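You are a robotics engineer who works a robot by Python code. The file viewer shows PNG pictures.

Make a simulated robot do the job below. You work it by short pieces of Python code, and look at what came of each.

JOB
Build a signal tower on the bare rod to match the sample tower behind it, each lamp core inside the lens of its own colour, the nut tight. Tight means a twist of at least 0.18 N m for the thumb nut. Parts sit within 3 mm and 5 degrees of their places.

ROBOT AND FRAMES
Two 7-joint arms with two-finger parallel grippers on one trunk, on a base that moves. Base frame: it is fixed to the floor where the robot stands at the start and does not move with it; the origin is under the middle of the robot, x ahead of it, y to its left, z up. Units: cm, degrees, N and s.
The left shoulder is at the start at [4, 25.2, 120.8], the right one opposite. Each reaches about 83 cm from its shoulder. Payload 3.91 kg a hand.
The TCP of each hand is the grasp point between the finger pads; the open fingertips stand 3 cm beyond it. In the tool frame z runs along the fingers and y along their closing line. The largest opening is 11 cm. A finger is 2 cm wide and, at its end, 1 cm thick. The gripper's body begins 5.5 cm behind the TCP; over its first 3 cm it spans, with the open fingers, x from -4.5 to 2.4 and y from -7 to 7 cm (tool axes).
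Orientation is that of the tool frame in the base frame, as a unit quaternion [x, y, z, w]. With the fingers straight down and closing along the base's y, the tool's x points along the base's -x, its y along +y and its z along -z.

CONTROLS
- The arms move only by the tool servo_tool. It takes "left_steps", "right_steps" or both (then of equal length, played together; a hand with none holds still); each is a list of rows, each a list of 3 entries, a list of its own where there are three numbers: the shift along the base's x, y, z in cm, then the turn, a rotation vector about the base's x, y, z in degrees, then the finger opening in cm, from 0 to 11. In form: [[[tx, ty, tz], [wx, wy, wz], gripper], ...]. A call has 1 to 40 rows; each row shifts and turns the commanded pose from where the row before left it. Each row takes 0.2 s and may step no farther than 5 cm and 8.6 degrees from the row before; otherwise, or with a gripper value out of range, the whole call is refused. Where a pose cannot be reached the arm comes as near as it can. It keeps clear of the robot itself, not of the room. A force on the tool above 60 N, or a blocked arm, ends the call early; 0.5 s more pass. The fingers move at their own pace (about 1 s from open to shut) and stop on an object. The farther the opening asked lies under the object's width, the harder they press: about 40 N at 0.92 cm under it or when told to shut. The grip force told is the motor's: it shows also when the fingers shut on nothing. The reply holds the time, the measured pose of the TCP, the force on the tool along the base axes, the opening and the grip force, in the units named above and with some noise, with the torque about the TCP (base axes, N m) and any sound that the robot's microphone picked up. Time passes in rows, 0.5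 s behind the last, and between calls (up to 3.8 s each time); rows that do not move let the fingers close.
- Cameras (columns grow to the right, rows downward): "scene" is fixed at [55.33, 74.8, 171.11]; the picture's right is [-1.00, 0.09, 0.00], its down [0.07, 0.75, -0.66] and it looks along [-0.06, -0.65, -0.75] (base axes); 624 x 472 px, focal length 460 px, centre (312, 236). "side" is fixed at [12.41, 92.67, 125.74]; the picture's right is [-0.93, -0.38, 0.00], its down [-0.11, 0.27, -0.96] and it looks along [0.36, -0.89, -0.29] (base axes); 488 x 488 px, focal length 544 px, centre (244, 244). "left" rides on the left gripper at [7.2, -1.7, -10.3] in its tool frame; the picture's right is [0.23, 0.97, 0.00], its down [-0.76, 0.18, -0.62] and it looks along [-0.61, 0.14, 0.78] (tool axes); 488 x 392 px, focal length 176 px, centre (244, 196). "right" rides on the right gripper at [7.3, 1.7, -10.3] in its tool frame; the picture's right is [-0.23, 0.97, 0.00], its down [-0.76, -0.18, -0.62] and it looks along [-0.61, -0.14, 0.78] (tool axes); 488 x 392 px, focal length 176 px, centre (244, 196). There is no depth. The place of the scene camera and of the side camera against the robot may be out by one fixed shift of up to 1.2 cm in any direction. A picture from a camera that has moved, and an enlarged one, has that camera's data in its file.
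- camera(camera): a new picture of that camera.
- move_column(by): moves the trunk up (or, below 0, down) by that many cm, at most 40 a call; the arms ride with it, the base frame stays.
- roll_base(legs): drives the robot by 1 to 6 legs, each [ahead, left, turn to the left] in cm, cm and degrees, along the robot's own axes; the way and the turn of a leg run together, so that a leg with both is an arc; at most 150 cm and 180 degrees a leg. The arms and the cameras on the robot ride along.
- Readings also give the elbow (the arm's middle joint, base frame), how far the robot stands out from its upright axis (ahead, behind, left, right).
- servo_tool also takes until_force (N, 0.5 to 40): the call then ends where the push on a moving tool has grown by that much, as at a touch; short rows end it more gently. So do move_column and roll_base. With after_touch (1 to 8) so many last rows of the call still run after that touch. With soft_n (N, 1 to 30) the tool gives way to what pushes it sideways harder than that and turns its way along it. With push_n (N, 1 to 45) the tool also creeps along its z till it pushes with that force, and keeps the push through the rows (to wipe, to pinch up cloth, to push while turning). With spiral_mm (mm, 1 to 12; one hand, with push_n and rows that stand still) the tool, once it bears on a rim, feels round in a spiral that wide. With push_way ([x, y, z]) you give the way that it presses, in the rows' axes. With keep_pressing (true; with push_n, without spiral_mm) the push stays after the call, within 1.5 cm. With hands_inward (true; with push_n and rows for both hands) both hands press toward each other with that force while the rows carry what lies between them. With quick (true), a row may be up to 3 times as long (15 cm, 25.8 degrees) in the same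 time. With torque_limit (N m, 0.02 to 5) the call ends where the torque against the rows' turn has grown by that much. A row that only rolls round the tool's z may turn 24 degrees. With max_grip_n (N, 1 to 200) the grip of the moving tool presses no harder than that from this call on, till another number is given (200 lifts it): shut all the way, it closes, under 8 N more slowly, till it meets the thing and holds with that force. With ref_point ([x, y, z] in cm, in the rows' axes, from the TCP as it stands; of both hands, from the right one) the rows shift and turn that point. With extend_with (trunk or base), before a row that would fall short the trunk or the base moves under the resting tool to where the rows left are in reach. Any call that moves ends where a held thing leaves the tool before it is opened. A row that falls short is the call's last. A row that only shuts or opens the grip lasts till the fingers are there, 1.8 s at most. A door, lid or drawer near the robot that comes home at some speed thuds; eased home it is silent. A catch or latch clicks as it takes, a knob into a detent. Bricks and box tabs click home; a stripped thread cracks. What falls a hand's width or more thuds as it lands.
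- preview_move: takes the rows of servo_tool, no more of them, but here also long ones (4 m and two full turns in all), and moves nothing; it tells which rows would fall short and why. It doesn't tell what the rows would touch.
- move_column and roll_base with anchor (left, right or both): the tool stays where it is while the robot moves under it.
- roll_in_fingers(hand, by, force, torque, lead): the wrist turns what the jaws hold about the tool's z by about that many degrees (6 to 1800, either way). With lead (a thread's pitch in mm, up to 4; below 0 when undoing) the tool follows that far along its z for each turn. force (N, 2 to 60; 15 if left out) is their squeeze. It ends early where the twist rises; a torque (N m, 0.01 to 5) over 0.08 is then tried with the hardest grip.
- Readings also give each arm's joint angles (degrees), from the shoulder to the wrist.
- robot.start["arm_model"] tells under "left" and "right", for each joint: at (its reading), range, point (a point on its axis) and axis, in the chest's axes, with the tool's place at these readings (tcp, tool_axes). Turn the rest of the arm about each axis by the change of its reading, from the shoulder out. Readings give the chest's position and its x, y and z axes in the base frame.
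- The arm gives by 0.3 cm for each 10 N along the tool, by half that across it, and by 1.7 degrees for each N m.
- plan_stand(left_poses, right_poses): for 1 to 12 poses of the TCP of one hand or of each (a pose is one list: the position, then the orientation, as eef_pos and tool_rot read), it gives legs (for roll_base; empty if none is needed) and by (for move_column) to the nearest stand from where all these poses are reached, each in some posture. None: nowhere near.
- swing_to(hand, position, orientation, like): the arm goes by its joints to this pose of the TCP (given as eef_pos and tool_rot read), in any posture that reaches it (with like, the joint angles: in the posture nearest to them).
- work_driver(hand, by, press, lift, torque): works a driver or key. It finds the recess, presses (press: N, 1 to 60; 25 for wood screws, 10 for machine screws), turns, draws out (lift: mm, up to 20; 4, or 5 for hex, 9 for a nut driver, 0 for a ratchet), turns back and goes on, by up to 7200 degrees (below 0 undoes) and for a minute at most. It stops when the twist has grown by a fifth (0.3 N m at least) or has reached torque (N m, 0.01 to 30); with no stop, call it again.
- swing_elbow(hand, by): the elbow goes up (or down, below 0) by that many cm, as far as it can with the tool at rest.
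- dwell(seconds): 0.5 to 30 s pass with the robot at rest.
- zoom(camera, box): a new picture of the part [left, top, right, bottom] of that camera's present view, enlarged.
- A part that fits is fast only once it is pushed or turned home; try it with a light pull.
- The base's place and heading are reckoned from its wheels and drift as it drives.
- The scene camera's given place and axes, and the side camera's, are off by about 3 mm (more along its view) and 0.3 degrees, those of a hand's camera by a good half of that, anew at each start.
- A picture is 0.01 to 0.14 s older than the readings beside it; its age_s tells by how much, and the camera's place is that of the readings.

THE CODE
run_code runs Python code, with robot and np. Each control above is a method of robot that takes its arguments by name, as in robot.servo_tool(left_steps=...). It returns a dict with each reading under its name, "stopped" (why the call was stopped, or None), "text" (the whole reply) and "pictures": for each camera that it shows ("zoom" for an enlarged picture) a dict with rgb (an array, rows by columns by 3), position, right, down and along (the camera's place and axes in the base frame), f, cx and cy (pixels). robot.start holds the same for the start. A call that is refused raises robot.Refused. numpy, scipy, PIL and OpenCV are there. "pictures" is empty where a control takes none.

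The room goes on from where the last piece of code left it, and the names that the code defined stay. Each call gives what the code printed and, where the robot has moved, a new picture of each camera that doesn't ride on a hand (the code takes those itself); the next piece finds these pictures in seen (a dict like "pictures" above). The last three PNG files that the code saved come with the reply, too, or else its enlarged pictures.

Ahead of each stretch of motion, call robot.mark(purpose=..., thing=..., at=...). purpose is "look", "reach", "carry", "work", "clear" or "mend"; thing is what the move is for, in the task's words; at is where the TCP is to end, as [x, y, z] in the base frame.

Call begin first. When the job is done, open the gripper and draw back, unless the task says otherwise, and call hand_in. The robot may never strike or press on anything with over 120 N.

Request:
begin()

```text
The code runs in /workdir/runs/start0.
t: 0.0
left_eef_pos: [33.38, 15.0, 121.33]
left_tool_rot: [0.0, 1.0, 0.0, 0.0]
left_contact_force: [0.3, -0.1, -0.6]
left_torque: [-0.02, -0.03, -0.02]
left_finger_gap: 11.01
left_grasp_force: 0.0
left_joint angles: [130.6, 40.1, -77.0, 121.3, 119.6, -103.3, 86.8]
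left_elbow: [29.13, 44.47, 131.78]
right_eef_pos: [26.22, -14.09, 130.16]
right_tool_rot: [0.0, 1.0, 0.001, 0.0]
right_contact_force: [-0.2, 0.5, -0.7]
right_torque: [0.02, 0.01, 0.02]
right_finger_gap: 11.01
right_grasp_force: 0.1
right_joint angles: [131.8, 32.2, -57.2, 119.1, -46.3, 115.2, -76.7]
right_elbow: [30.4, -40.85, 134.19]
trunk travel left (down, up): [-46.4, 5.0]
robot x, y, heading: [-0.17, 0.04, 0.0]
stands out: [38.6, 28.0, 51.3, 48.3]
chest position: [2.19, 0.02, 121.43]
chest axes: [[0.9495, 0.0, -0.3137], [0.0, 1.0, 0.0], [0.3137, 0.0, 0.9495]]
at 0 s; pictures: scene, side
```

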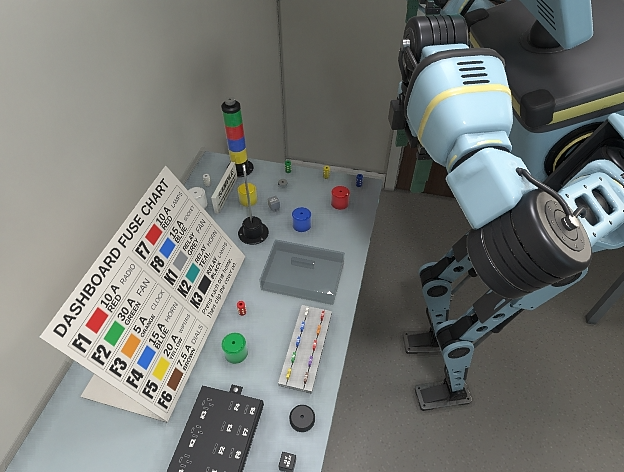

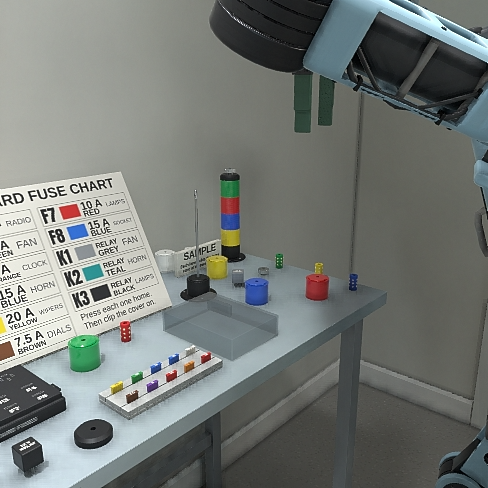

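```python
import pickle
from PIL import Image
print(robot.start.keys())
print(robot.start['arm_model'])
for k,p in robot.start['pictures'].items():
    print(k,{a:b for a,b in p.items() if a!='rgb'})
Z={}
Z['s1']=robot.zoom(camera='scene',box=[185,85,375,255])['pictures']['zoom']
Z['d1']=robot.zoom(camera='side',box=[150,155,370,330])['pictures']['zoom']
Z['s2']=robot.zoom(camera='scene',box=[190,280,350,472])['pictures']['zoom']
for k in Z: print(k,Z[k]['rgb'].shape,{a:b for a,b in Z[k].items() if a!='rgb'})
```

```text
dict_keys(['stopped', 'text', 't', 'left_eef_pos', 'left_tool_rot', 'left_contact_force', 'left_torque', 'left_finger_gap', 'left_grasp_force', 'left_joint angles', 'left_elbow', 'right_eef_pos', 'right_tool_rot', 'right_contact_force', 'right_torque', 'right_finger_gap', 'right_grasp_force', 'right_joint angles', 'right_elbow', 'trunk travel left (down, up)', 'robot x, y, heading', 'stands out', 'chest position', 'chest axes', 'pictures', 'arm_model'])
{'left': {'at': [130.64, 40.09, -77.04, 121.33, 119.6, -103.27, 86.76], 'range': [[-66.0, 170.0], [-23.0, 147.0], [-147.0, 147.0], [2.0, 144.0], [-164.0, 164.0], [-115.0, 115.0], [-172.0, 172.0]], 'point': [[2.0, 18.2, 0.0], [2.0, 25.2, 0.0], [7.8, 31.63, 4.97], [22.31, 44.4, 18.32], [24.12, 35.33, 22.81], [23.7, 15.03, 27.73], [25.43, 15.03, 22.51]], 'axis': [[0.0, -1.0, 0.0], [-0.6513, 0.0, 0.7588], [-0.5805, -0.6441, -0.4983], [0.7443, -0.1716, -0.6454], [0.0198, 0.9717, -0.2354], [-0.948, -0.0565, -0.3131], [-0.3136, 0.0003, 0.9495]], 'slides': [False, False, False, False, False, False, False], 'tcp': [29.66, 15.03, 9.69], 'tool_axes': [[-0.9495, 0.0001, -0.3136], [0.0001, 1.0, -0.0002], [0.3136, -0.0003, -0.9495]]}, 'right': {'at': [131.83, 32.2, -57.18, 119.07, -46.31, 115.16, -76.68], 'range': [[-66.0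, 170.0], [-23.0, 147.0], [-147.0, 147.0], [2.0, 144.0], [-164.0, 164.0], [-115.0, 115.0], [-172.0, 172.0]], 'point': [[2.0, -18.2, 0.0], [2.0, -25.2, 0.0], [8.3, -30.52, 5.63], [22.9, -40.8, 20.89], [21.26, -32.51, 26.73], [14.35, -14.12, 33.83], [16.07, -14.11, 28.61]], 'axis': [[0.0, -1.0, 0.0], [0.6669, 0.0, -0.7451], [0.6305, -0.5329, 0.5643], [-0.7757, -0.4587, 0.4335], [-0.3307, 0.8804, 0.3398], [-0.9245, -0.2299, -0.304], [0.3122, 0.001, -0.95]], 'slides': [False, False, False, False, False, False, False], 'tcp': [20.29, -14.1, 15.78], 'tool_axes': [[-0.95, 0.0006, -0.3122], [0.0003, 1.0, 0.0011], [0.3122, 0.001, -0.95]]}}
scene {'position': array([ 55.33,  74.8 , 171.11]), 'right': array([-0.9959,  0.0901,  0.    ]), 'down': array([ 0.068 ,  0.7512, -0.6566]), 'along': array([-0.0591, -0.6539, -0.7543]), 'f': 459.8, 'cx': 312.0, 'cy': 236.0, 'age_s': 0.128}
right {'position': array([ 19.1 , -12.35, 140.42]), 'right': array([ 2.277e-01,  9.737e-01, -3.000e-04]), 'down': array([ 0.7635, -0.1783,  0.6207]), 'along': array([ 0.6044, -0.1416, -0.7841]), 'f': 176.3, 'cx': 244.0, 'cy': 196.0, 'age_s': 0.12}
left {'position': array([ 26.04,  13.21, 131.6 ]), 'right': array([-2.284e-01,  9.736e-01,  4.000e-04]), 'down': array([0.7612, 0.1783, 0.6234]), 'along': array([ 0.6069,  0.1426, -0.7818]), 'f': 176.3, 'cx': 244.0, 'cy': 196.0, 'age_s': 0.14}
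side {'position': array([ 12.41,  92.67, 125.74]), 'right': array([-0.9256, -0.3785,  0.    ]), 'down': array([-0.11  ,  0.2691, -0.9568]), 'along': array([ 0.3621, -0.8856, -0.2907]), 'f': 543.7, 'cx': 244.0, 'cy': 244.0, 'age_s': 0.141}
s1 (472, 624, 3) {'position': array([ 55.33,  74.8 , 171.11]), 'right': array([-0.9959,  0.0901,  0.    ]), 'down': array([ 0.068 ,  0.7512, -0.6566]), 'along': array([-0.0591, -0.6539, -0.7543]), 'f': 1276.7, 'cx': 400.8, 'cy': 419.2, 'age_s': 0.128}
d1 (488, 488, 3) {'position': array([ 12.41,  92.67, 125.74]), 'right': array([-0.9256, -0.3785,  0.    ]), 'down': array([-0.11  ,  0.2691, -0.9568]), 'along': array([ 0.3621, -0.8856, -0.2907]), 'f': 1206.1, 'cx': 208.5, 'cy': 247.3, 'age_s': 0.141}
s2 (472, 624, 3) {'position': array([ 55.33,  74.8 , 171.11]), 'right': array([-0.9959,  0.0901,  0.    ]), 'down': array([ 0.068 ,  0.7512, -0.6566]), 'along': array([-0.0591, -0.6539, -0.7543]), 'f': 1130.4, 'cx': 415.2, 'cy': -108.2, 'age_s': 0.128}
at 0 s; pictures: 002_zoom.png, 003_zoom.png, 004_zoom.png
```

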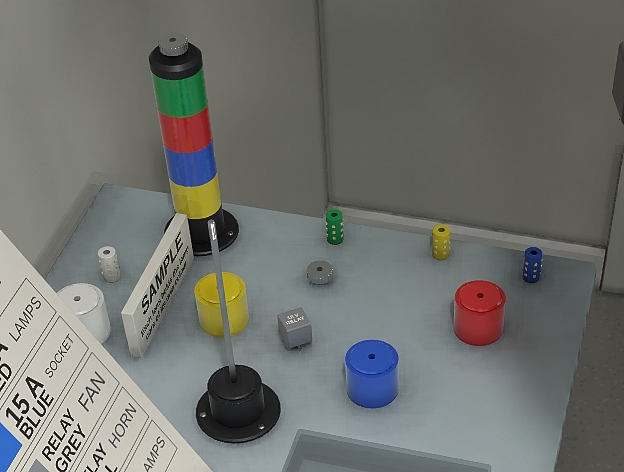

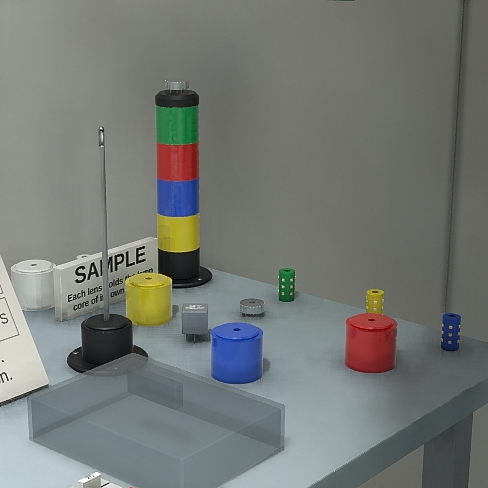

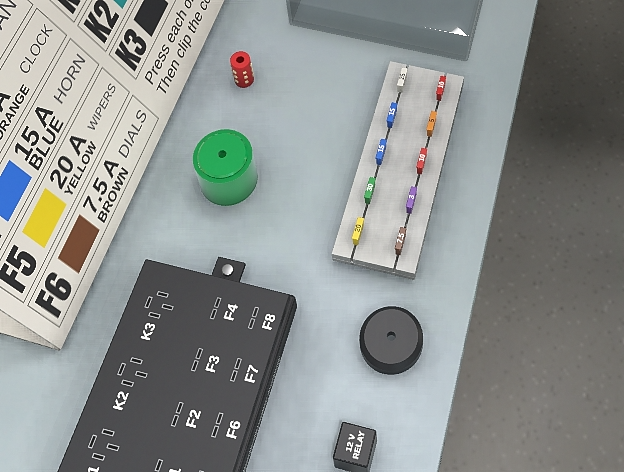

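```python
def zm(name,cam,box):
    Z[name]=robot.zoom(camera=cam,box=box)['pictures']['zoom']; return Z[name]
zm('d_sign','side',[150,225,240,315]);
zm('d_top','side',[180,155,260,235]);
zm('s_sign','scene',[190,160,294,238]);
```

```text
at 0 s; pictures: 005_zoom.png, 006_zoom.png, 007_zoom.png
```

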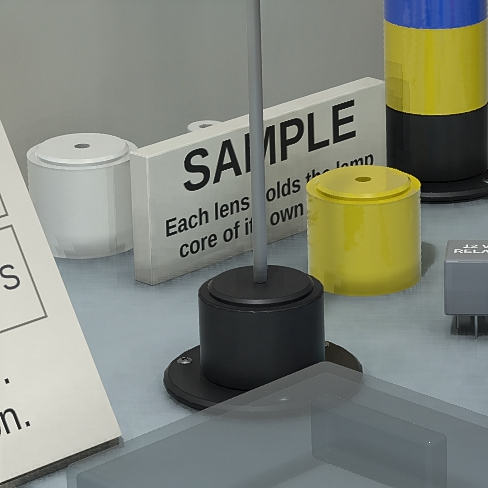

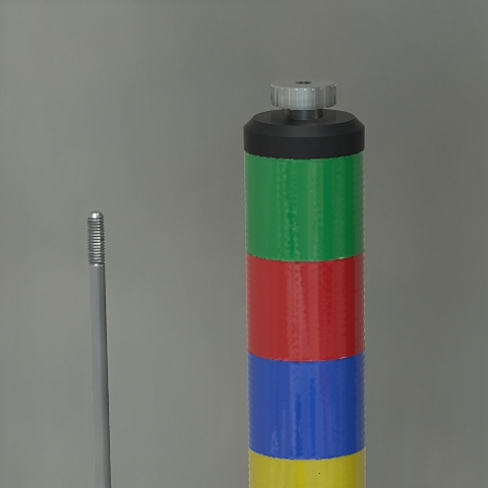

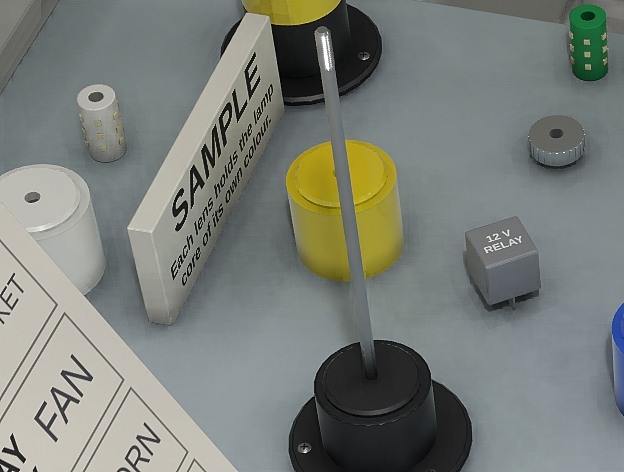

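```python
zm('s_a','scene',[270,148,374,226]);
zm('d_a','side',[250,235,365,350]);
zm('s_b','scene',[212,175,316,253]);
```

```text
at 0 s; pictures: 008_zoom.png, 009_zoom.png, 010_zoom.png
```

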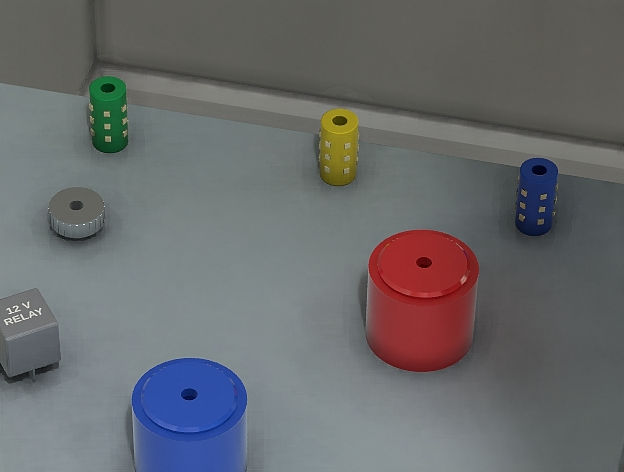

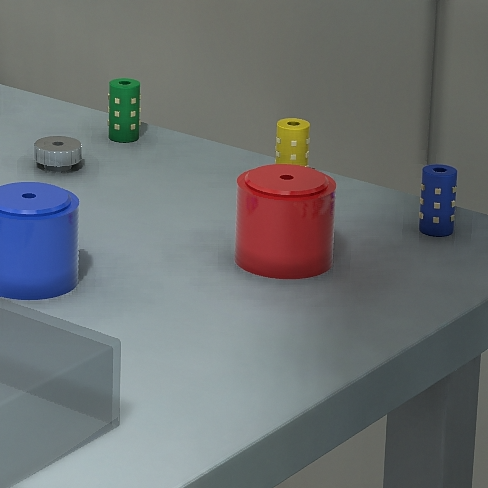

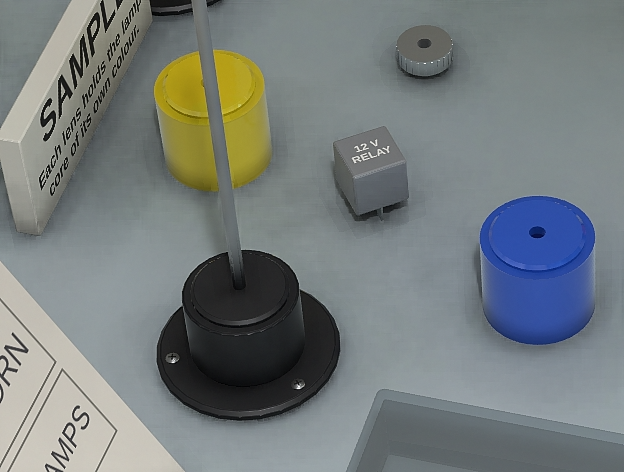

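```python
zm('s_c','scene',[190,292,294,370]);
zm('d_c','side',[58,300,146,388]);
zm('d_d','side',[50,390,138,478]);
```

```text
at 0 s; pictures: 011_zoom.png, 012_zoom.png, 013_zoom.png
```

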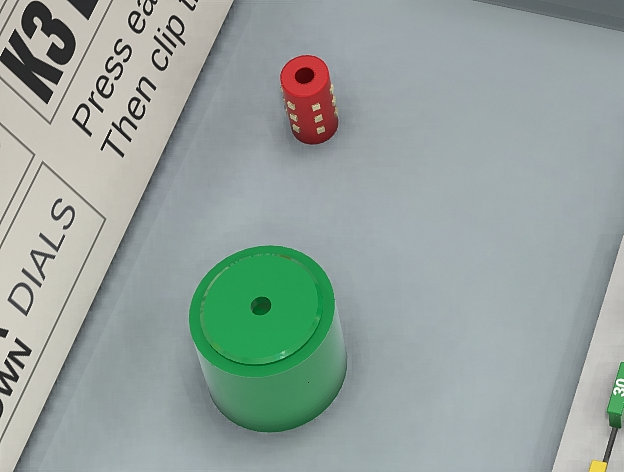

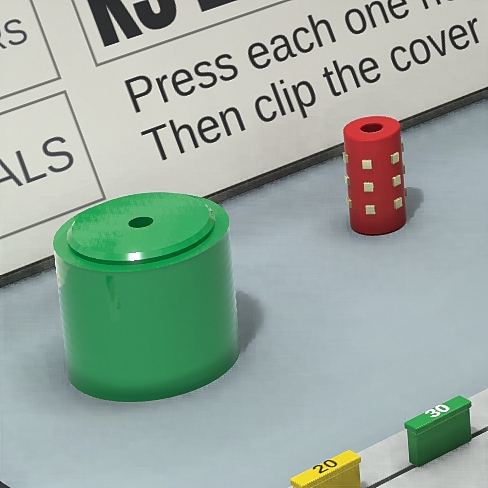

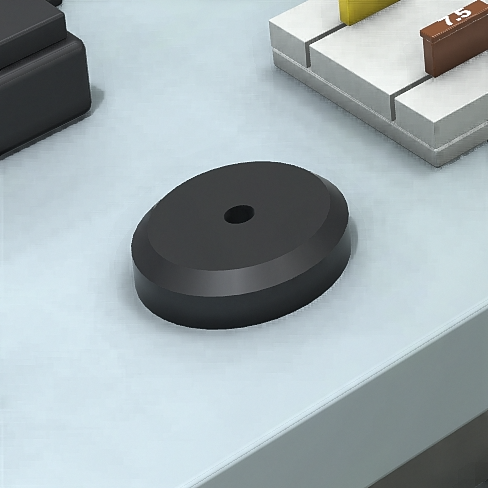

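```python
zm('s_d','scene',[250,380,354,458]);
zm('s_e','scene',[185,90,289,168]);
zm('d_e','side',[205,235,287,317]);
```

```text
at 0 s; pictures: 014_zoom.png, 015_zoom.png, 016_zoom.png
```

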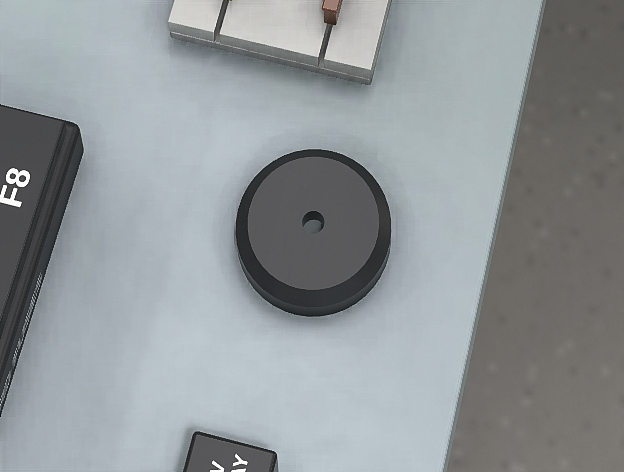

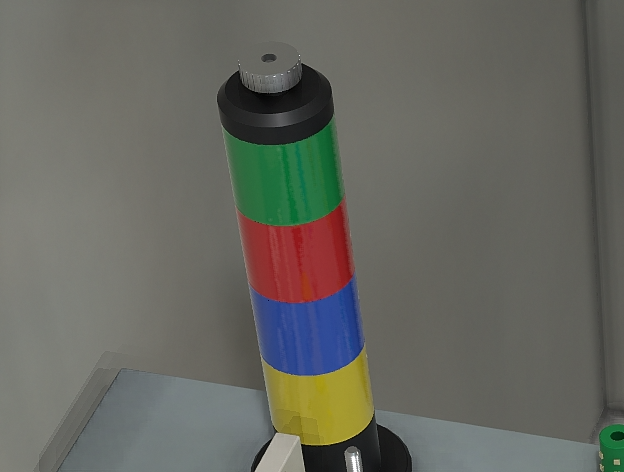

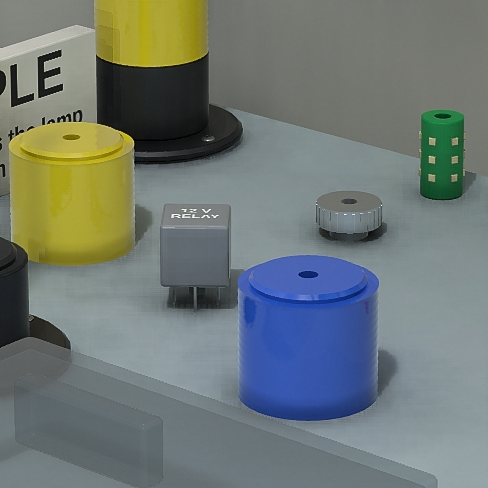

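```python
def ray(p,uv):
    d=p['along']+p['right']*(uv[0]-p['cx'])/p['f']+p['down']*(uv[1]-p['cy'])/p['f']
    return np.array(p['position'],float),d/np.linalg.norm(d)
def tri(*obs):
    A=np.zeros((3,3));b=np.zeros(3);rs=[]
    for p,uv in obs:
        o,d=ray(p,uv);M=np.eye(3)-np.outer(d,d);A+=M;b+=M@o;rs.append((o,M))
    X=np.linalg.solve(A,b)
    return X,[round(float(np.linalg.norm(M@(X-o))),3) for o,M in rs]
def proj(p,X):
    d=np.array(X,float)-p['position'];z=d@p['along']
    return np.array([p['cx']+p['f']*(d@p['right'])/z,p['cy']+p['f']*(d@p['down'])/z]).T
def onz(p,uv,z):
    o,d=ray(p,uv);return o+d*(z-o[2])/d[2]
np.set_printoptions(precision=2,suppress=True,linewidth=160)
OBS={
'core_g':(('s_a',(108,88)),('d_e',(442.5,116))),
'core_y':(('s_a',(340,121)),('d_a',(293.5,123.5))),
'core_b':(('s_a',(539,170)),('d_a',(439.5,170))),
'core_r':(('s_c',(304.5,75.5)),('d_c',(371.5,128))),
'lens_r':(('s_a',(424,262.5)),('d_a',(286.5,177))),
'lens_b':(('s_a',(189.5,394.5)),('d_e',(308.5,274))),
'lens_y':(('s_sign',(339,173)),('d_e',(71.5,137))),
'lens_g':(('s_c',(261,305.5)),('d_c',(141,222))),
'cap':(('s_d',(313,222)),('d_d',(239,214))),
'nut':(('s_a',(76.5,205.5)),('d_e',(348.5,201))),
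'rodtop':(('s_sign',(322,31)),('d_top',(95.5,213.5))),
'rodbot':(('s_b',(239,286)),('d_sign',(260.5,281))),
'samp_nut':(('s_e',(269,58)),('d_top',(303.5,82))),
'lens_w':(('s_sign',(32,197.5)),('d_sign',(82,146.5))),
}
P={}
for k,o in OBS.items():
    X,r=tri(*[(Z[a],uv) for a,uv in o]);P[k]=X;print(k,X,r)
```

```text
core_g [ 52.94 -29.77  83.94] [0.036, 0.036]
core_y [ 41.93 -26.4   83.9 ] [0.001, 0.001]
core_b [ 32.94 -22.1   83.86] [0.003, 0.003]
core_r [66.2  17.7  83.59] [0.074, 0.074]
lens_r [ 39.39 -15.16  84.95] [0.001, 0.001]
lens_b [50.58 -7.89 84.91] [0.019, 0.019]
lens_y [ 64.85 -18.63  84.93] [0.013, 0.013]
lens_g [67.46 27.65 84.65] [0.082, 0.082]
cap [54.38 42.85 81.3 ] [0.058, 0.058]
nut [ 54.86 -23.71  81.9 ] [0.037, 0.037]
rodtop [ 63.45  -5.93 103.82] [0.056, 0.056]
rodbot [63.5  -6.08 84.68] [0.052, 0.052]
samp_nut [ 67.17 -31.94 104.25] [0.061, 0.061]
lens_w [ 78.68 -18.21  84.91] [0.082, 0.082]
at 0 s; pictures: none, as the robot has not moved
```

```python
def sv(name,rgb,s=1):
    im=Image.fromarray(np.asarray(rgb).astype(np.uint8))
    if s!=1: im=im.resize((int(im.width*s),int(im.height*s)),Image.LANCZOS)
    im.save(name+'.png')
for h in ['left','right']:
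    Z[h+'0']=robot.camera(camera=h)['pictures'][h]; sv(h+'0',Z[h+'0']['rgb'],2)
zm('s_grip','scene',[350,190,624,420]); sv('g',Z['s_grip']['rgb'],1.5)
```

```text
at 0 s; pictures: left0.png, right0.png, g.png
```

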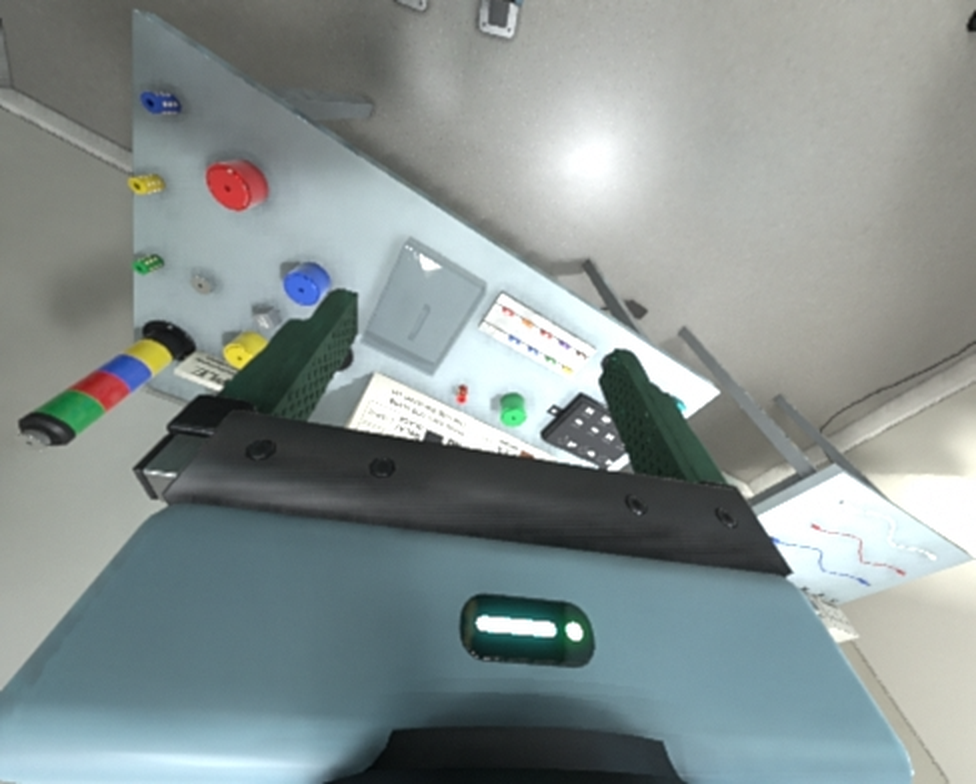

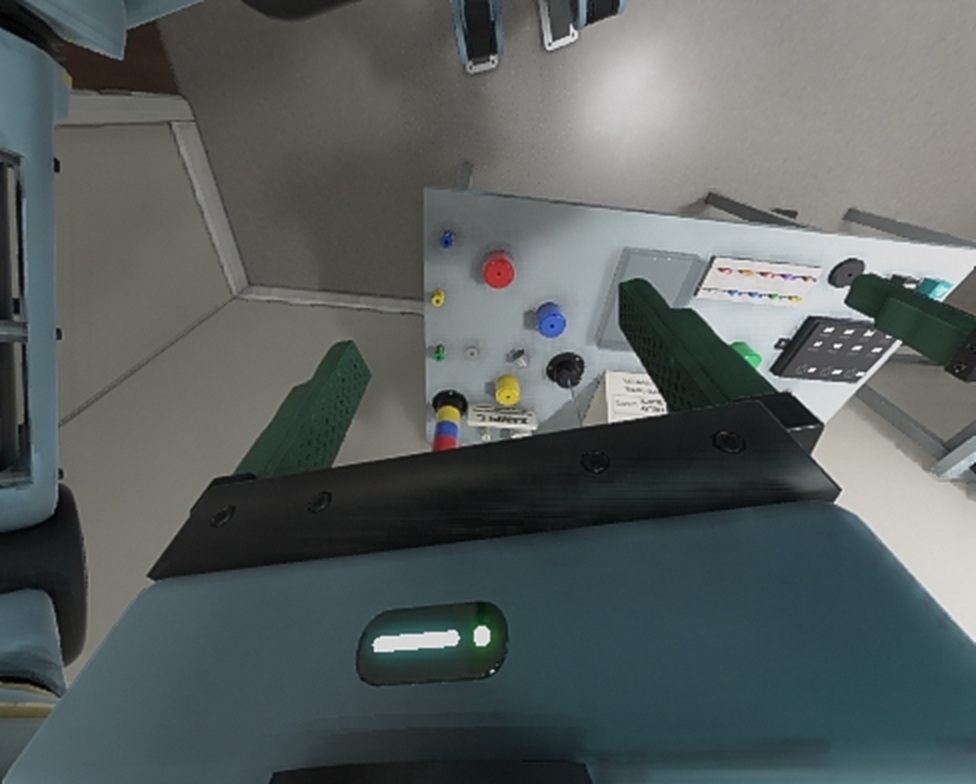

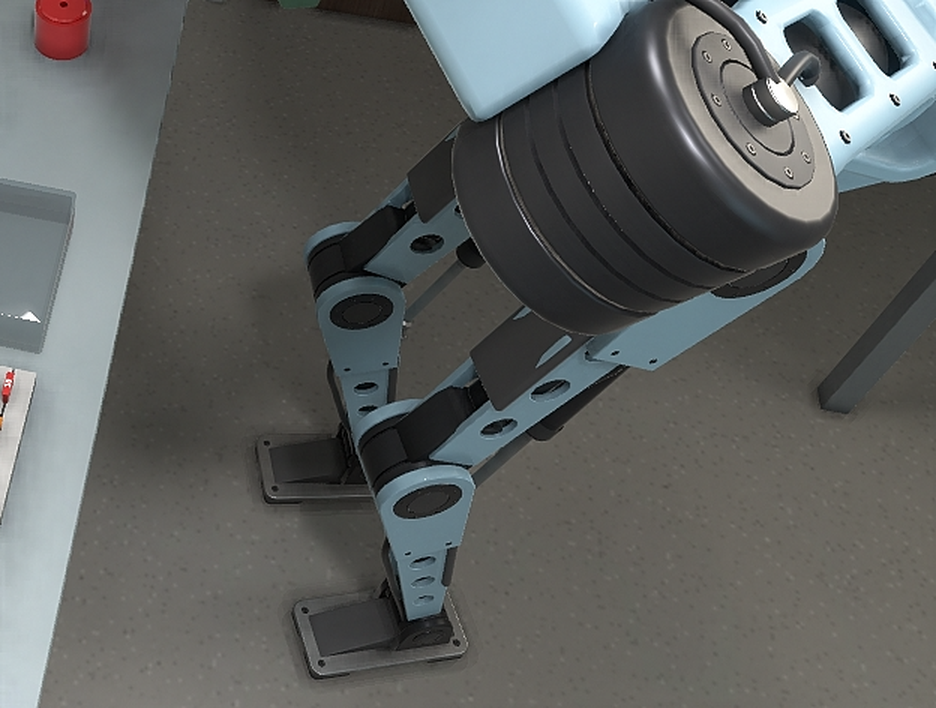

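```python
zm('d_fing','side',[260,50,360,150]);
zm('r0a','right',[205,95,325,215]);
zm('l0a','left',[55,35,195,195]);
for k in ['d_fing','r0a','l0a']: print(k,{a:b for a,b in Z[k].items() if a!='rgb'})
```

```text
d_fing {'position': array([ 12.41,  92.67, 125.74]), 'right': array([-0.93, -0.38,  0.  ]), 'down': array([-0.11,  0.27, -0.96]), 'along': array([ 0.36, -0.89, -0.29]), 'f': 2653.5, 'cx': -78.1, 'cy': 946.7, 'age_s': 0.141}
r0a {'position': array([ 19.1 , -12.35, 140.42]), 'right': array([ 0.23,  0.97, -0.  ]), 'down': array([ 0.76, -0.18,  0.62]), 'along': array([ 0.6 , -0.14, -0.78]), 'f': 575.9, 'cx': 175.4, 'cy': 329.9, 'age_s': 0.12}
l0a {'position': array([ 26.04,  13.21, 131.6 ]), 'right': array([-0.23,  0.97,  0.  ]), 'down': array([0.76, 0.18, 0.62]), 'along': array([ 0.61,  0.14, -0.78]), 'f': 431.9, 'cx': 535.5, 'cy': 394.5, 'age_s': 0.14}
at 0 s; pictures: 020_zoom.png, 021_zoom.png, 022_zoom.png
```

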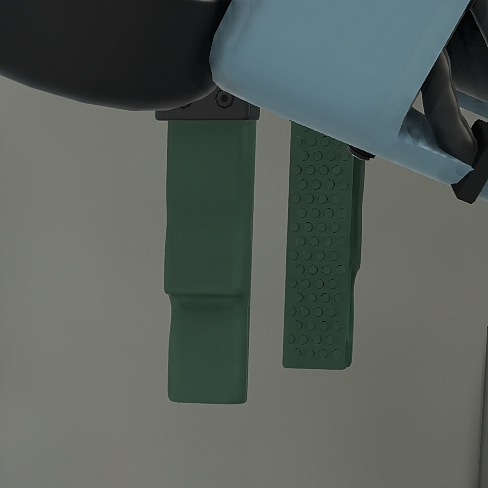

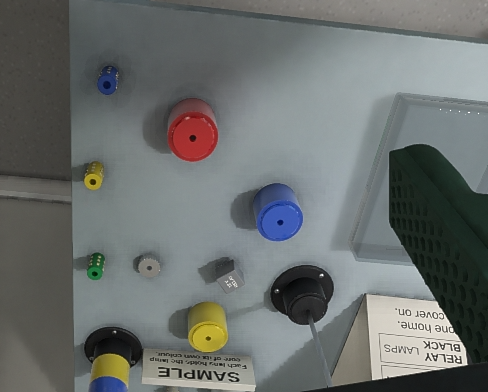

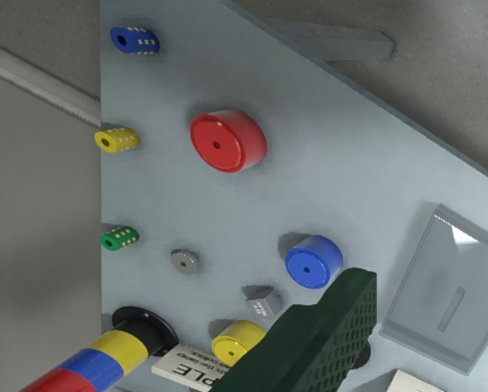

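```python
import cv2
from scipy.optimize import least_squares
from scipy.spatial.transform import Rotation as Rot
SZ={'scene':(624,472),'side':(488,488),'left':(488,392),'right':(488,392)}
def zoom_at(cam,uv,k=6):
    W,H=SZ[cam];w=W/k;h=H/k
    l=min(max(uv[0]-w/2,0),W-w);t=min(max(uv[1]-h/2,0),H-h)
    return robot.zoom(camera=cam,box=[int(round(l)),int(round(t)),int(round(l))+int(w),int(round(t))+int(h)])['pictures']['zoom']
def dark_blob(p,uv,r):
    g=p['rgb'].astype(np.float32).max(2)
    g=cv2.GaussianBlur(g,(0,0),0.7)
    uv=np.array(uv,float)
    yy,xx=np.mgrid[:g.shape[0],:g.shape[1]]
    for it in range(4):
        m=((xx+.5-uv[0])**2+(yy+.5-uv[1])**2)<r*r
        lo=np.percentile(g[m],4);hi=np.percentile(g[m],75)
        w=np.clip((hi-g)/(hi-lo+1e-6)*2-0.5,0,1)*m
        n,lab,st,ce=cv2.connectedComponentsWithStats((w>0.3).astype(np.uint8))
        i=min(range(1,n),key=lambda i:np.linalg.norm(ce[i]+.5-uv)-0.5*np.sqrt(st[i,4]))
        w=w*cv2.dilate((lab==i).astype(np.uint8),np.ones((3,3),np.uint8))
        uv=np.array([(w*(xx+.5)).sum(),(w*(yy+.5)).sum()])/w.sum()
    return uv,w.sum()
man={'r0a':{'core_b':(107,84),'core_y':(93,181),'core_g':(95,272),'nut':(148.5,266.5),'lens_r':(192.5,138),'lens_b':(280,222),'lens_y':(208.5,335.5)},
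'l0a':{'core_b':(121.5,40),'core_y':(105,142),'core_g':(107,242),'nut':(183.5,263),'lens_r':(217,145.5),'lens_b':(307,269.5),'lens_y':(231,354)}}
for v in man:
    for k,uv in man[v].items(): print(v,k,onz(Z[v],uv,P[k][2])-P[k])
for k in man['r0a']:
    X,r=tri((Z['r0a'],man['r0a'][k]),(Z['l0a'],man['l0a'][k]));print(k,X,X-P[k],r)
```

```text
r0a core_b [-0.29 -0.02  0.  ]
r0a core_y [-0.43  0.    0.  ]
r0a core_g [-0.75  0.1   0.  ]
r0a nut [-0.77 -0.13  0.  ]
r0a lens_r [-0.32 -0.17  0.  ]
r0a lens_b [-0.49 -0.22  0.  ]
r0a lens_y [-1.18  0.05  0.  ]
l0a core_b [0.52 0.74 0.  ]
l0a core_y [0.31 0.84 0.  ]
l0a core_g [-0.04  0.84  0.  ]
l0a nut [-0.12  0.87  0.  ]
l0a lens_r [0.4  0.66 0.  ]
l0a lens_b [0.07 0.53 0.  ]
l0a lens_y [-0.13  0.72  0.  ]
core_b [ 33.39 -22.47  82.18] [ 0.45 -0.37 -1.68] [0.331, 0.331]
core_y [ 42.54 -26.91  82.1 ] [ 0.61 -0.5  -1.8 ] [0.301, 0.301]
core_g [ 53.47 -30.23  82.32] [ 0.53 -0.46 -1.62] [0.291, 0.291]
nut [ 55.68 -24.3   79.75] [ 0.82 -0.59 -2.15] [0.261, 0.261]
lens_r [ 40.01 -15.47  83.18] [ 0.62 -0.3  -1.77] [0.29, 0.29]
lens_b [51.23 -8.   83.33] [ 0.65 -0.11 -1.58] [0.228, 0.228]
lens_y [ 65.43 -18.77  83.41] [ 0.58 -0.13 -1.52] [0.422, 0.422]
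at 0 s; pictures: none, as the robot has not moved
```

```python
OB=[]  # (cam, pic-meta, name, uv)
def meta(p): return {a:(np.array(b,float) if a in('position','right','down','along') else b) for a,b in p.items() if a!='rgb'}
full={c:robot.camera(camera=c)['pictures'][c] for c in SZ}
tiles=[]
def crop(p,uv,R=40,s=2,mark=True):
    im=np.pad(p['rgb'],((R,R),(R,R),(0,0)))
    u,v=int(uv[0]),int(uv[1]);c=im[v:v+2*R,u:u+2*R]
    c=cv2.resize(c,None,fx=s,fy=s,interpolation=cv2.INTER_CUBIC).copy()
    if mark:
        q=((uv[0]-u+R)*s-.5,(uv[1]-v+R)*s-.5);cv2.circle(c,(int(round(q[0])),int(round(q[1]))),1,(255,0,255),-1)
    return c
def grid(t,n):
    t=list(t)
    while len(t)%n:t.append(np.zeros_like(t[0]))
    return np.vstack([np.hstack(t[i:i+n]) for i in range(0,len(t),n)])
off={'scene':np.zeros(3),'side':np.zeros(3),'right':np.array([-.55,-.05,0]),'left':np.array([.15,.75,0])}
names=['core_g','core_y','core_b','core_r','lens_r','lens_b','lens_y','lens_g','cap','nut','lens_w','samp_nut']
skip={('scene','lens_y'),('right','core_r'),('right','lens_g'),('right','lens_w'),('right','samp_nut'),('left','cap'),('left','lens_w'),('left','samp_nut'),('left','lens_y')}
for c in SZ:
    for k in names:
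        if (c,k) in skip: tiles.append(np.zeros((96,96,3),np.uint8));continue
        X=P[k]+off[c]
        if c in('left','right') and k in man[c[0]+'0a']: X=onz(Z[c[0]+'0a'],man[c[0]+'0a'][k],P[k][2])
        p=zoom_at(c,proj(full[c],X))
        dist=(X-p['position'])@p['along']
        uv,a=dark_blob(p,proj(p,X),p['f']*0.68/dist*(1.5 if (c in('left','right') and k in('cap','lens_g')) else 1))
        OB.append((c,meta(p),k,uv));tiles.append(crop(p,uv,24,2))
sv('t',grid(tiles,12))
for c in['left','right']:
    ps=np.array([m['position'] for cc,m,k,uv in OB if cc==c]);al=np.array([m['along'] for cc,m,k,uv in OB if cc==c]);print(c,ps.std(0)*10,np.degrees(al.std(0)))
```

```text
left [0. 0. 0.] [0. 0. 0.]
right [0. 0. 0.] [0. 0. 0.]
at 0 s; pictures: t.png
```

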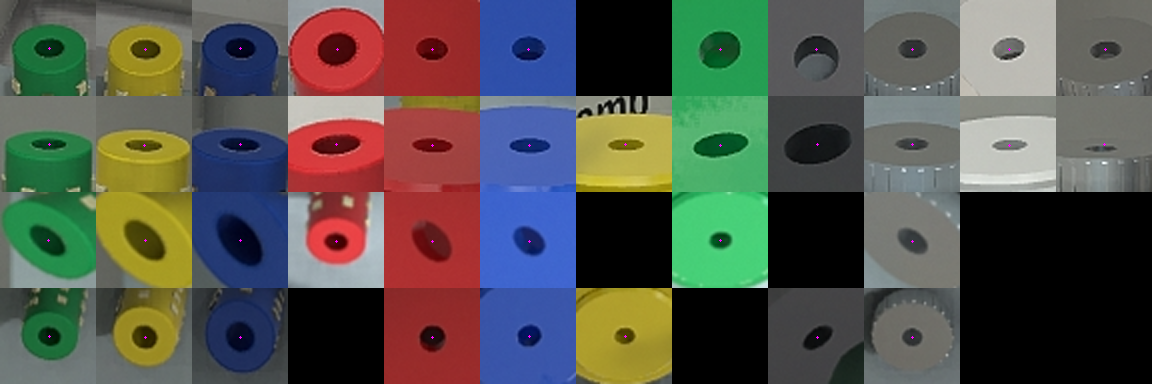

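```python
OB=[o for o in OB if not((o[0]=='scene' and o[2] in('cap','samp_nut')) or (o[0]=='side' and o[2]=='samp_nut'))]
OB+= [('scene',meta(Z['s_d']),'cap',np.array([313.2,222.3])),
('scene',meta(Z['s_sign']),'rodtop',np.array([322,31.])),('side',meta(Z['d_top']),'rodtop',np.array([95.5,213.5])),
('scene',meta(Z['s_b']),'rodbot',np.array([239,286.])),('side',meta(Z['d_sign']),'rodbot',np.array([260.5,281]))]
st=robot.start
RL=Rot.from_quat(st['left_tool_rot']).as_matrix();pL=np.array(st['left_eef_pos'])
for q in [(1,6.5,3),(-1,6.5,3),(1,5.5,3),(-1,5.5,3),(1,-5.5,3),(-1,-5.5,3),(1,-6.5,3)]:
    print(q,proj(Z['d_fing'],pL+RL@np.array(q)))
a=zoom_at('left',(165,165),4);b=zoom_at('left',(315,195),4);c=zoom_at('right',(168,190),4);d=zoom_at('right',(325,160),4)
FZ=[a,b,c,d]
ts=[]
for p,h,s in zip(FZ,['left','left','right','right'],[-1,1,-1,1]):
    R_=Rot.from_quat(st[h+'_tool_rot']).as_matrix();p_=np.array(st[h+'_eef_pos'])
    im=np.clip(p['rgb'].astype(float)*1.5,0,255).astype(np.uint8).copy()
    for q in [(1,6.5,3),(-1,6.5,3),(1,5.5,3),(-1,5.5,3),(1,5.5,0),(-1,5.5,0),(1,5.5,-2),(-1,5.5,-2)]:
        uv=proj(p,p_+R_@(np.array(q)*[1,s,1]));cv2.circle(im,(int(uv[0]),int(uv[1])),2,(255,0,255),-1)
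    ts.append(im)
sv('t',grid(ts,2))
```

```text
(1, 6.5, 3) [231.67 424.21]
(-1, 6.5, 3) [161.44 421.4 ]
(1, 5.5, 3) [241.63 420.78]
(-1, 5.5, 3) [172.14 418.04]
(1, -5.5, 3) [337.17 387.89]
(-1, -5.5, 3) [274.93 385.75]
(1, -6.5, 3) [344.75 385.28]
at 0 s; pictures: t.png
```

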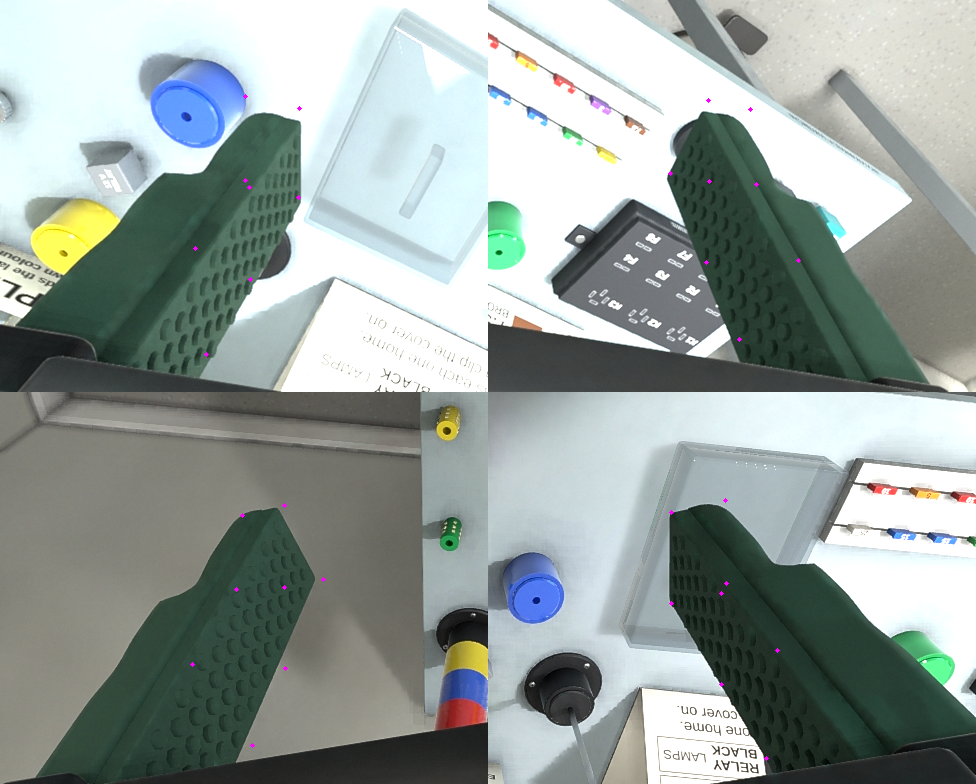

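```python
def gridcrop(p,box,s,step=10,gain=1.0,gamma=1.0):
    l,t,r,b=box
    im=np.clip(255*(p['rgb'][t:b,l:r].astype(float)/255*gain)**gamma,0,255).astype(np.uint8)
    im=cv2.resize(im,None,fx=s,fy=s,interpolation=cv2.INTER_CUBIC).copy()
    for u in range((l+step-1)//step*step,r,step):
        cv2.line(im,((u-l)*s,0),((u-l)*s,6),(255,0,255),1)
        if (u//step)%2==0: cv2.putText(im,str(u),((u-l)*s-10,17),cv2.FONT_HERSHEY_SIMPLEX,0.35,(255,0,255),1)
    for v in range((t+step-1)//step*step,b,step):
        cv2.line(im,(0,(v-t)*s),(6,(v-t)*s),(255,0,255),1)
        if (v//step)%2==0: cv2.putText(im,str(v),(8,(v-t)*s+4),cv2.FONT_HERSHEY_SIMPLEX,0.35,(255,0,255),1)
    return im
bx=[(220,100,340,220),(160,100,280,220),(220,100,340,220),(150,100,270,220)]
sv('t',grid([gridcrop(p,b,4,gamma=.6) for p,b in zip(FZ,bx)],2))
Z['d_f2']=robot.zoom(camera='side',box=[274,75,355,156])['pictures']['zoom']
sv('t2',gridcrop(Z['d_f2'],(100,240,400,380),3,gamma=.6))
```

```text
at 0 s; pictures: t.png, t2.png
```

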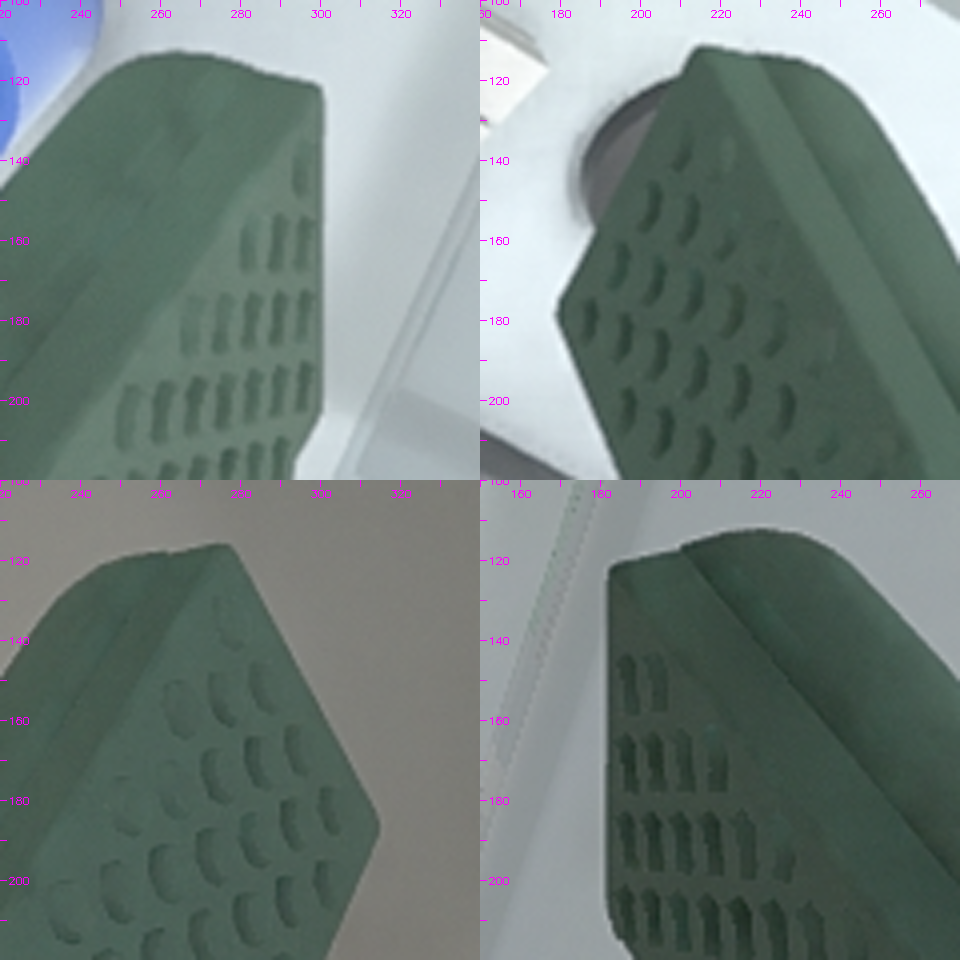

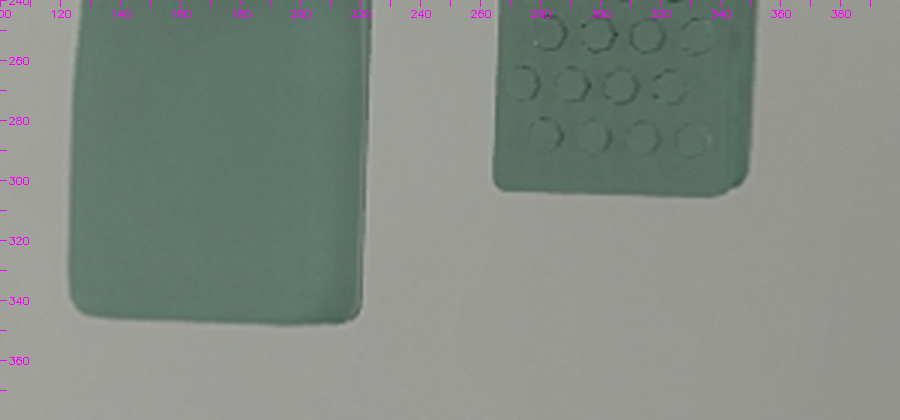

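```python
def pose_of(r,h): return np.array(r[h+'_eef_pos'],float),Rot.from_quat(r[h+'_tool_rot']).as_matrix()
# hand-camera observations carry the tool pose they were taken at
OB2=[]
for c,m,k,uv in OB: OB2.append(dict(c=c,m=m,k=k,uv=np.array(uv,float),pose=pose_of(st,c) if c in('left','right') else None,shot=c+'0',s=0.5 if k not in('rodtop','rodbot') else 1.5))
FO=[]
for p,h,s,uvs in zip(FZ,['left','left','right','right'],[-1,1,-1,1],[[(301,119),(300.5,202.5)],[(215,109.5),(178.5,178.5)],[(277.5,114.5),(315.5,186.5)],[(182,120),(182,210)]]):
    for sx,uv in zip([1,-1],uvs): FO.append(dict(c=h,m=meta(p),h=h,q=(sx,s*5.5),uv=np.array(uv),pose=pose_of(st,h),s=1.2))
for q,uv in [((-1,-5.5),(263.8,303.3)),((1,-5.5),(341.5,305.8)),((1,5.5),(219.8,344))]:
    FO.append(dict(c='side',m=meta(Z['d_f2']),h='left',q=q,uv=np.array(uv),pose=pose_of(st,'left'),s=2.5))
CAMS=['scene','side','left','right']
def corr(m,c,C,pose=None):
    dp,dr=C[c]
    if c in('left','right'): dp=pose[1]@dp;dr=pose[1]@dr
    Rm=Rot.from_rotvec(dr,degrees=True).as_matrix()
    o=dict(m);o['position']=m['position']+dp
    for a in('right','down','along'):o[a]=Rm@m[a]
    return o
def run_ba(OB2,FO,P0,verbose=True):
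    ks=sorted({o['k'] for o in OB2});shots=sorted({o['shot'] for o in OB2 if o['c'] in('left','right')})
    def unpack(x):
        sh=x[:3];C={c:(x[3+6*i:6+6*i]+(sh if i<2 else 0),x[6+6*i:9+6*i]) for i,c in enumerate(CAMS)}
        fw,ft=x[27:29];n=29+3*len(ks)
        return sh,C,fw,ft,dict(zip(ks,x[29:n].reshape(-1,3))),dict(zip(shots,x[n:].reshape(-1,6)))
    def res(x,det=False):
        sh,C,fw,ft,Q,S=unpack(x);r=[sh/0.7]
        for i,c in enumerate(CAMS):
            r+=[x[3+6*i:6+6*i]/(0.3 if i<2 else 0.17),x[6+6*i:9+6*i]/(0.25 if i<2 else 0.15)]
        r.append([(fw-1)/.05,(ft-3)/.08])
        for s in S.values(): r+=[s[:3]/.02,s[3:]/.04]
        D=[]
        for o in OB2:
            m=corr(o['m'],o['c'],C,o['pose'])
            if o['shot'] in S: m=corr(m,'x',{'x':(S[o['shot']][:3],S[o['shot']][3:])})
            e=proj(m,Q[o['k']])-o['uv'];r.append(e/o['s']);D.append((o['shot'],o['k'],e))
        for o in FO:
            X=o['pose'][0]+o['pose'][1]@np.array([o['q'][0]*fw,o['q'][1],ft])
            e=proj(corr(o['m'],o['c'],C,o['pose']),X)-o['uv'];r.append(e/o['s']);D.append((o['c'],o['q'],e))
        for g in(['core_g','core_y','core_b','core_r'],['lens_r','lens_b','lens_y','lens_g','lens_w']):
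            zs=np.array([Q[k][2] for k in g if k in Q]);r.append((zs-zs.mean())/0.01)
        r.append((Q['rodtop']-Q['rodbot'])[:2]/0.03)
        if det:return D
        return np.concatenate([np.ravel(a) for a in r])
    x0=np.r_[np.zeros(27),1,3,np.concatenate([P0[k] for k in ks]),np.zeros(6*len(shots))]
    s=least_squares(res,x0,loss='soft_l1',f_scale=2)
    sh,C,fw,ft,Q,S=unpack(s.x);sd=np.sqrt(np.diag(np.linalg.inv(s.jac.T@s.jac)))
    if verbose:
        print('cost',s.cost,'shift',sh,'finger',fw,ft)
        for c in C:print(c,C[c])
        for i,k in enumerate(ks):print(k,Q[k],sd[29+3*i:32+3*i])
        for d in res(s.x,True):
            if np.abs(d[2]).max()>1.2:print(d)
    return C,Q
OB2=[o for o in OB2 if o['k']!='samp_nut']
C,Q=run_ba(OB2,FO,P)
```

```text
cost 15.006869494285898 shift [ 0.21 -0.6  -0.4 ] finger 0.9695027456958939 2.989062432855341
scene (array([ 0.12, -0.52, -0.56]), array([0.18, 0.05, 0.14]))
side (array([ 0.35, -0.8 , -0.32]), array([ 0.26, -0.05,  0.03]))
left (array([ 0.24,  0.05, -0.15]), array([0.18, 0.03, 0.12]))
right (array([-0.07,  0.06,  0.19]), array([-0.04, -0.27, -0.09]))
cap [54.45 42.75 81.15] [0.09 0.1  0.14]
core_b [ 33.25 -22.11  83.25] [0.06 0.06 0.12]
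core_g [ 53.21 -29.83  83.25] [0.09 0.08 0.13]
core_r [66.27 17.69 83.25] [0.1  0.07 0.12]
core_y [ 42.23 -26.45  83.25] [0.07 0.07 0.12]
lens_b [50.82 -7.9  84.36] [0.07 0.05 0.12]
lens_g [67.51 27.61 84.35] [0.11 0.09 0.12]
lens_r [ 39.67 -15.18  84.36] [0.06 0.06 0.12]
lens_w [ 78.79 -18.13  84.36] [0.14 0.09 0.12]
lens_y [ 65.01 -18.58  84.36] [0.11 0.08 0.12]
nut [ 55.11 -23.77  81.24] [0.09 0.08 0.13]
rodbot [63.66 -6.06 84.17] [0.11 0.11 0.14]
rodtop [ 63.65  -6.06 103.17] [0.1  0.11 0.11]
('left', (-1, -5.5), array([0.86, 1.23]))
('side', (-1, -5.5), array([ 0.78, -2.42]))
('side', (1, -5.5), array([-1.45, -2.6 ]))
('side', (1, 5.5), array([ 1.45, -0.71]))
at 0 s; pictures: none, as the robot has not moved
```

```python
def cz(k,c=None,pose=None):
    c=c or {'s':'scene','d':'side'}[k[0]]
    o=corr(Z[k],c,C,pose);return o
def circ(c,r,n=90):
    a=np.linspace(0,2*np.pi,n);return np.c_[c[0]+r*np.cos(a),c[1]+r*np.sin(a),np.full(n,c[2])]
def overlay(p,curves,s=2,col=(255,0,255),gamma=1):
    im=np.clip(255*(p['rgb']/255.)**gamma,0,255).astype(np.uint8)
    im=cv2.resize(im,None,fx=s,fy=s,interpolation=cv2.INTER_CUBIC).copy()
    for X in curves:
        uv=proj(p,X)*s-.5
        for q in uv.reshape(-1,2): cv2.circle(im,(int(round(q[0])),int(round(q[1]))),0,col,-1)
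    return im
def at(k,z): return np.r_[Q[k][:2],z]
def zfit(p,xy,r,v,front=True):
    zs=np.arange(78,108,0.01);vs=np.array([(proj(p,circ(np.r_[xy,z],r))[:,1].max() if front else proj(p,circ(np.r_[xy,z],r))[:,1].min()) for z in zs]);return round(zs[np.argmin(abs(vs-v))],2)
print('green lens bottom',zfit(cz('d_c'),Q['lens_g'][:2],2.5,402),'shoulder',zfit(cz('d_c'),Q['lens_g'][:2],2.5,271))
print('red core bottom',zfit(cz('d_c'),Q['core_r'][:2],.9,235))
print('blue lens bottom',zfit(cz('d_e'),Q['lens_b'][:2],2.5,419),zfit(cz('d_e'),Q['lens_b'][:2],2.5,308))
print('cap bottom',zfit(cz('d_d'),Q['cap'][:2],2.5,329.5),zfit(cz('d_d'),Q['cap'][:2],2.5,296))
print('nut head bottom',zfit(cz('d_e'),Q['nut'][:2],1.3,233),zfit(cz('d_e'),Q['nut'][:2],0.7,240))
Xs,_=tri((cz('s_e'),(269,58)),(cz('d_top'),(303.5,82)));print(Xs)
for v in [159.5,261,361,461]: print('tier',zfit(cz('d_top'),Xs[:2],2.5,v))
print('base shoulder',zfit(cz('d_e'),Xs[:2],2.5,66),zfit(cz('d_sign'),Q['rodbot'][:2],2.5,312))
cur=[circ(at('lens_g',80),2.5),circ(at('lens_g',84.05),2.5),circ(Q['lens_g'],.35),circ(Q['lens_g'],2.05),circ(at('core_r',80),.9),circ(Q['core_r'],.9),circ(Q['core_r'],.35)]
sv('t',overlay(cz('d_c'),cur))
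cur=[circ(Q['nut'],1.3),circ(at('nut',80.4),1.3),circ(at('nut',80),.7),circ(Q['nut'],.3),circ(at('lens_b',80),2.5),circ(at('lens_b',84.05),2.5),circ(at('core_g',80),.9)]
sv('t2',overlay(cz('d_e'),cur))
cur=[circ(at('rodtop',z),.3) for z in(103,101,99,97)]+[circ(np.r_[Xs[:2],z],2.5) for z in (99.85+1,99.85-3,92.85)]+[circ(Xs,1.3)]
sv('t3',overlay(cz('d_top'),cur))
```

```text
green lens bottom 79.85 shoulder 84.09
red core bottom 79.89
blue lens bottom 79.94 84.09
cap bottom 79.86 80.77
nut head bottom 80.37 79.85
[ 67.42 -32.1  103.46]
tier 100.71
tier 96.52
tier 92.32
tier 88.03
base shoulder 83.91 83.82
at 0 s; pictures: t.png, t2.png, t3.png
```

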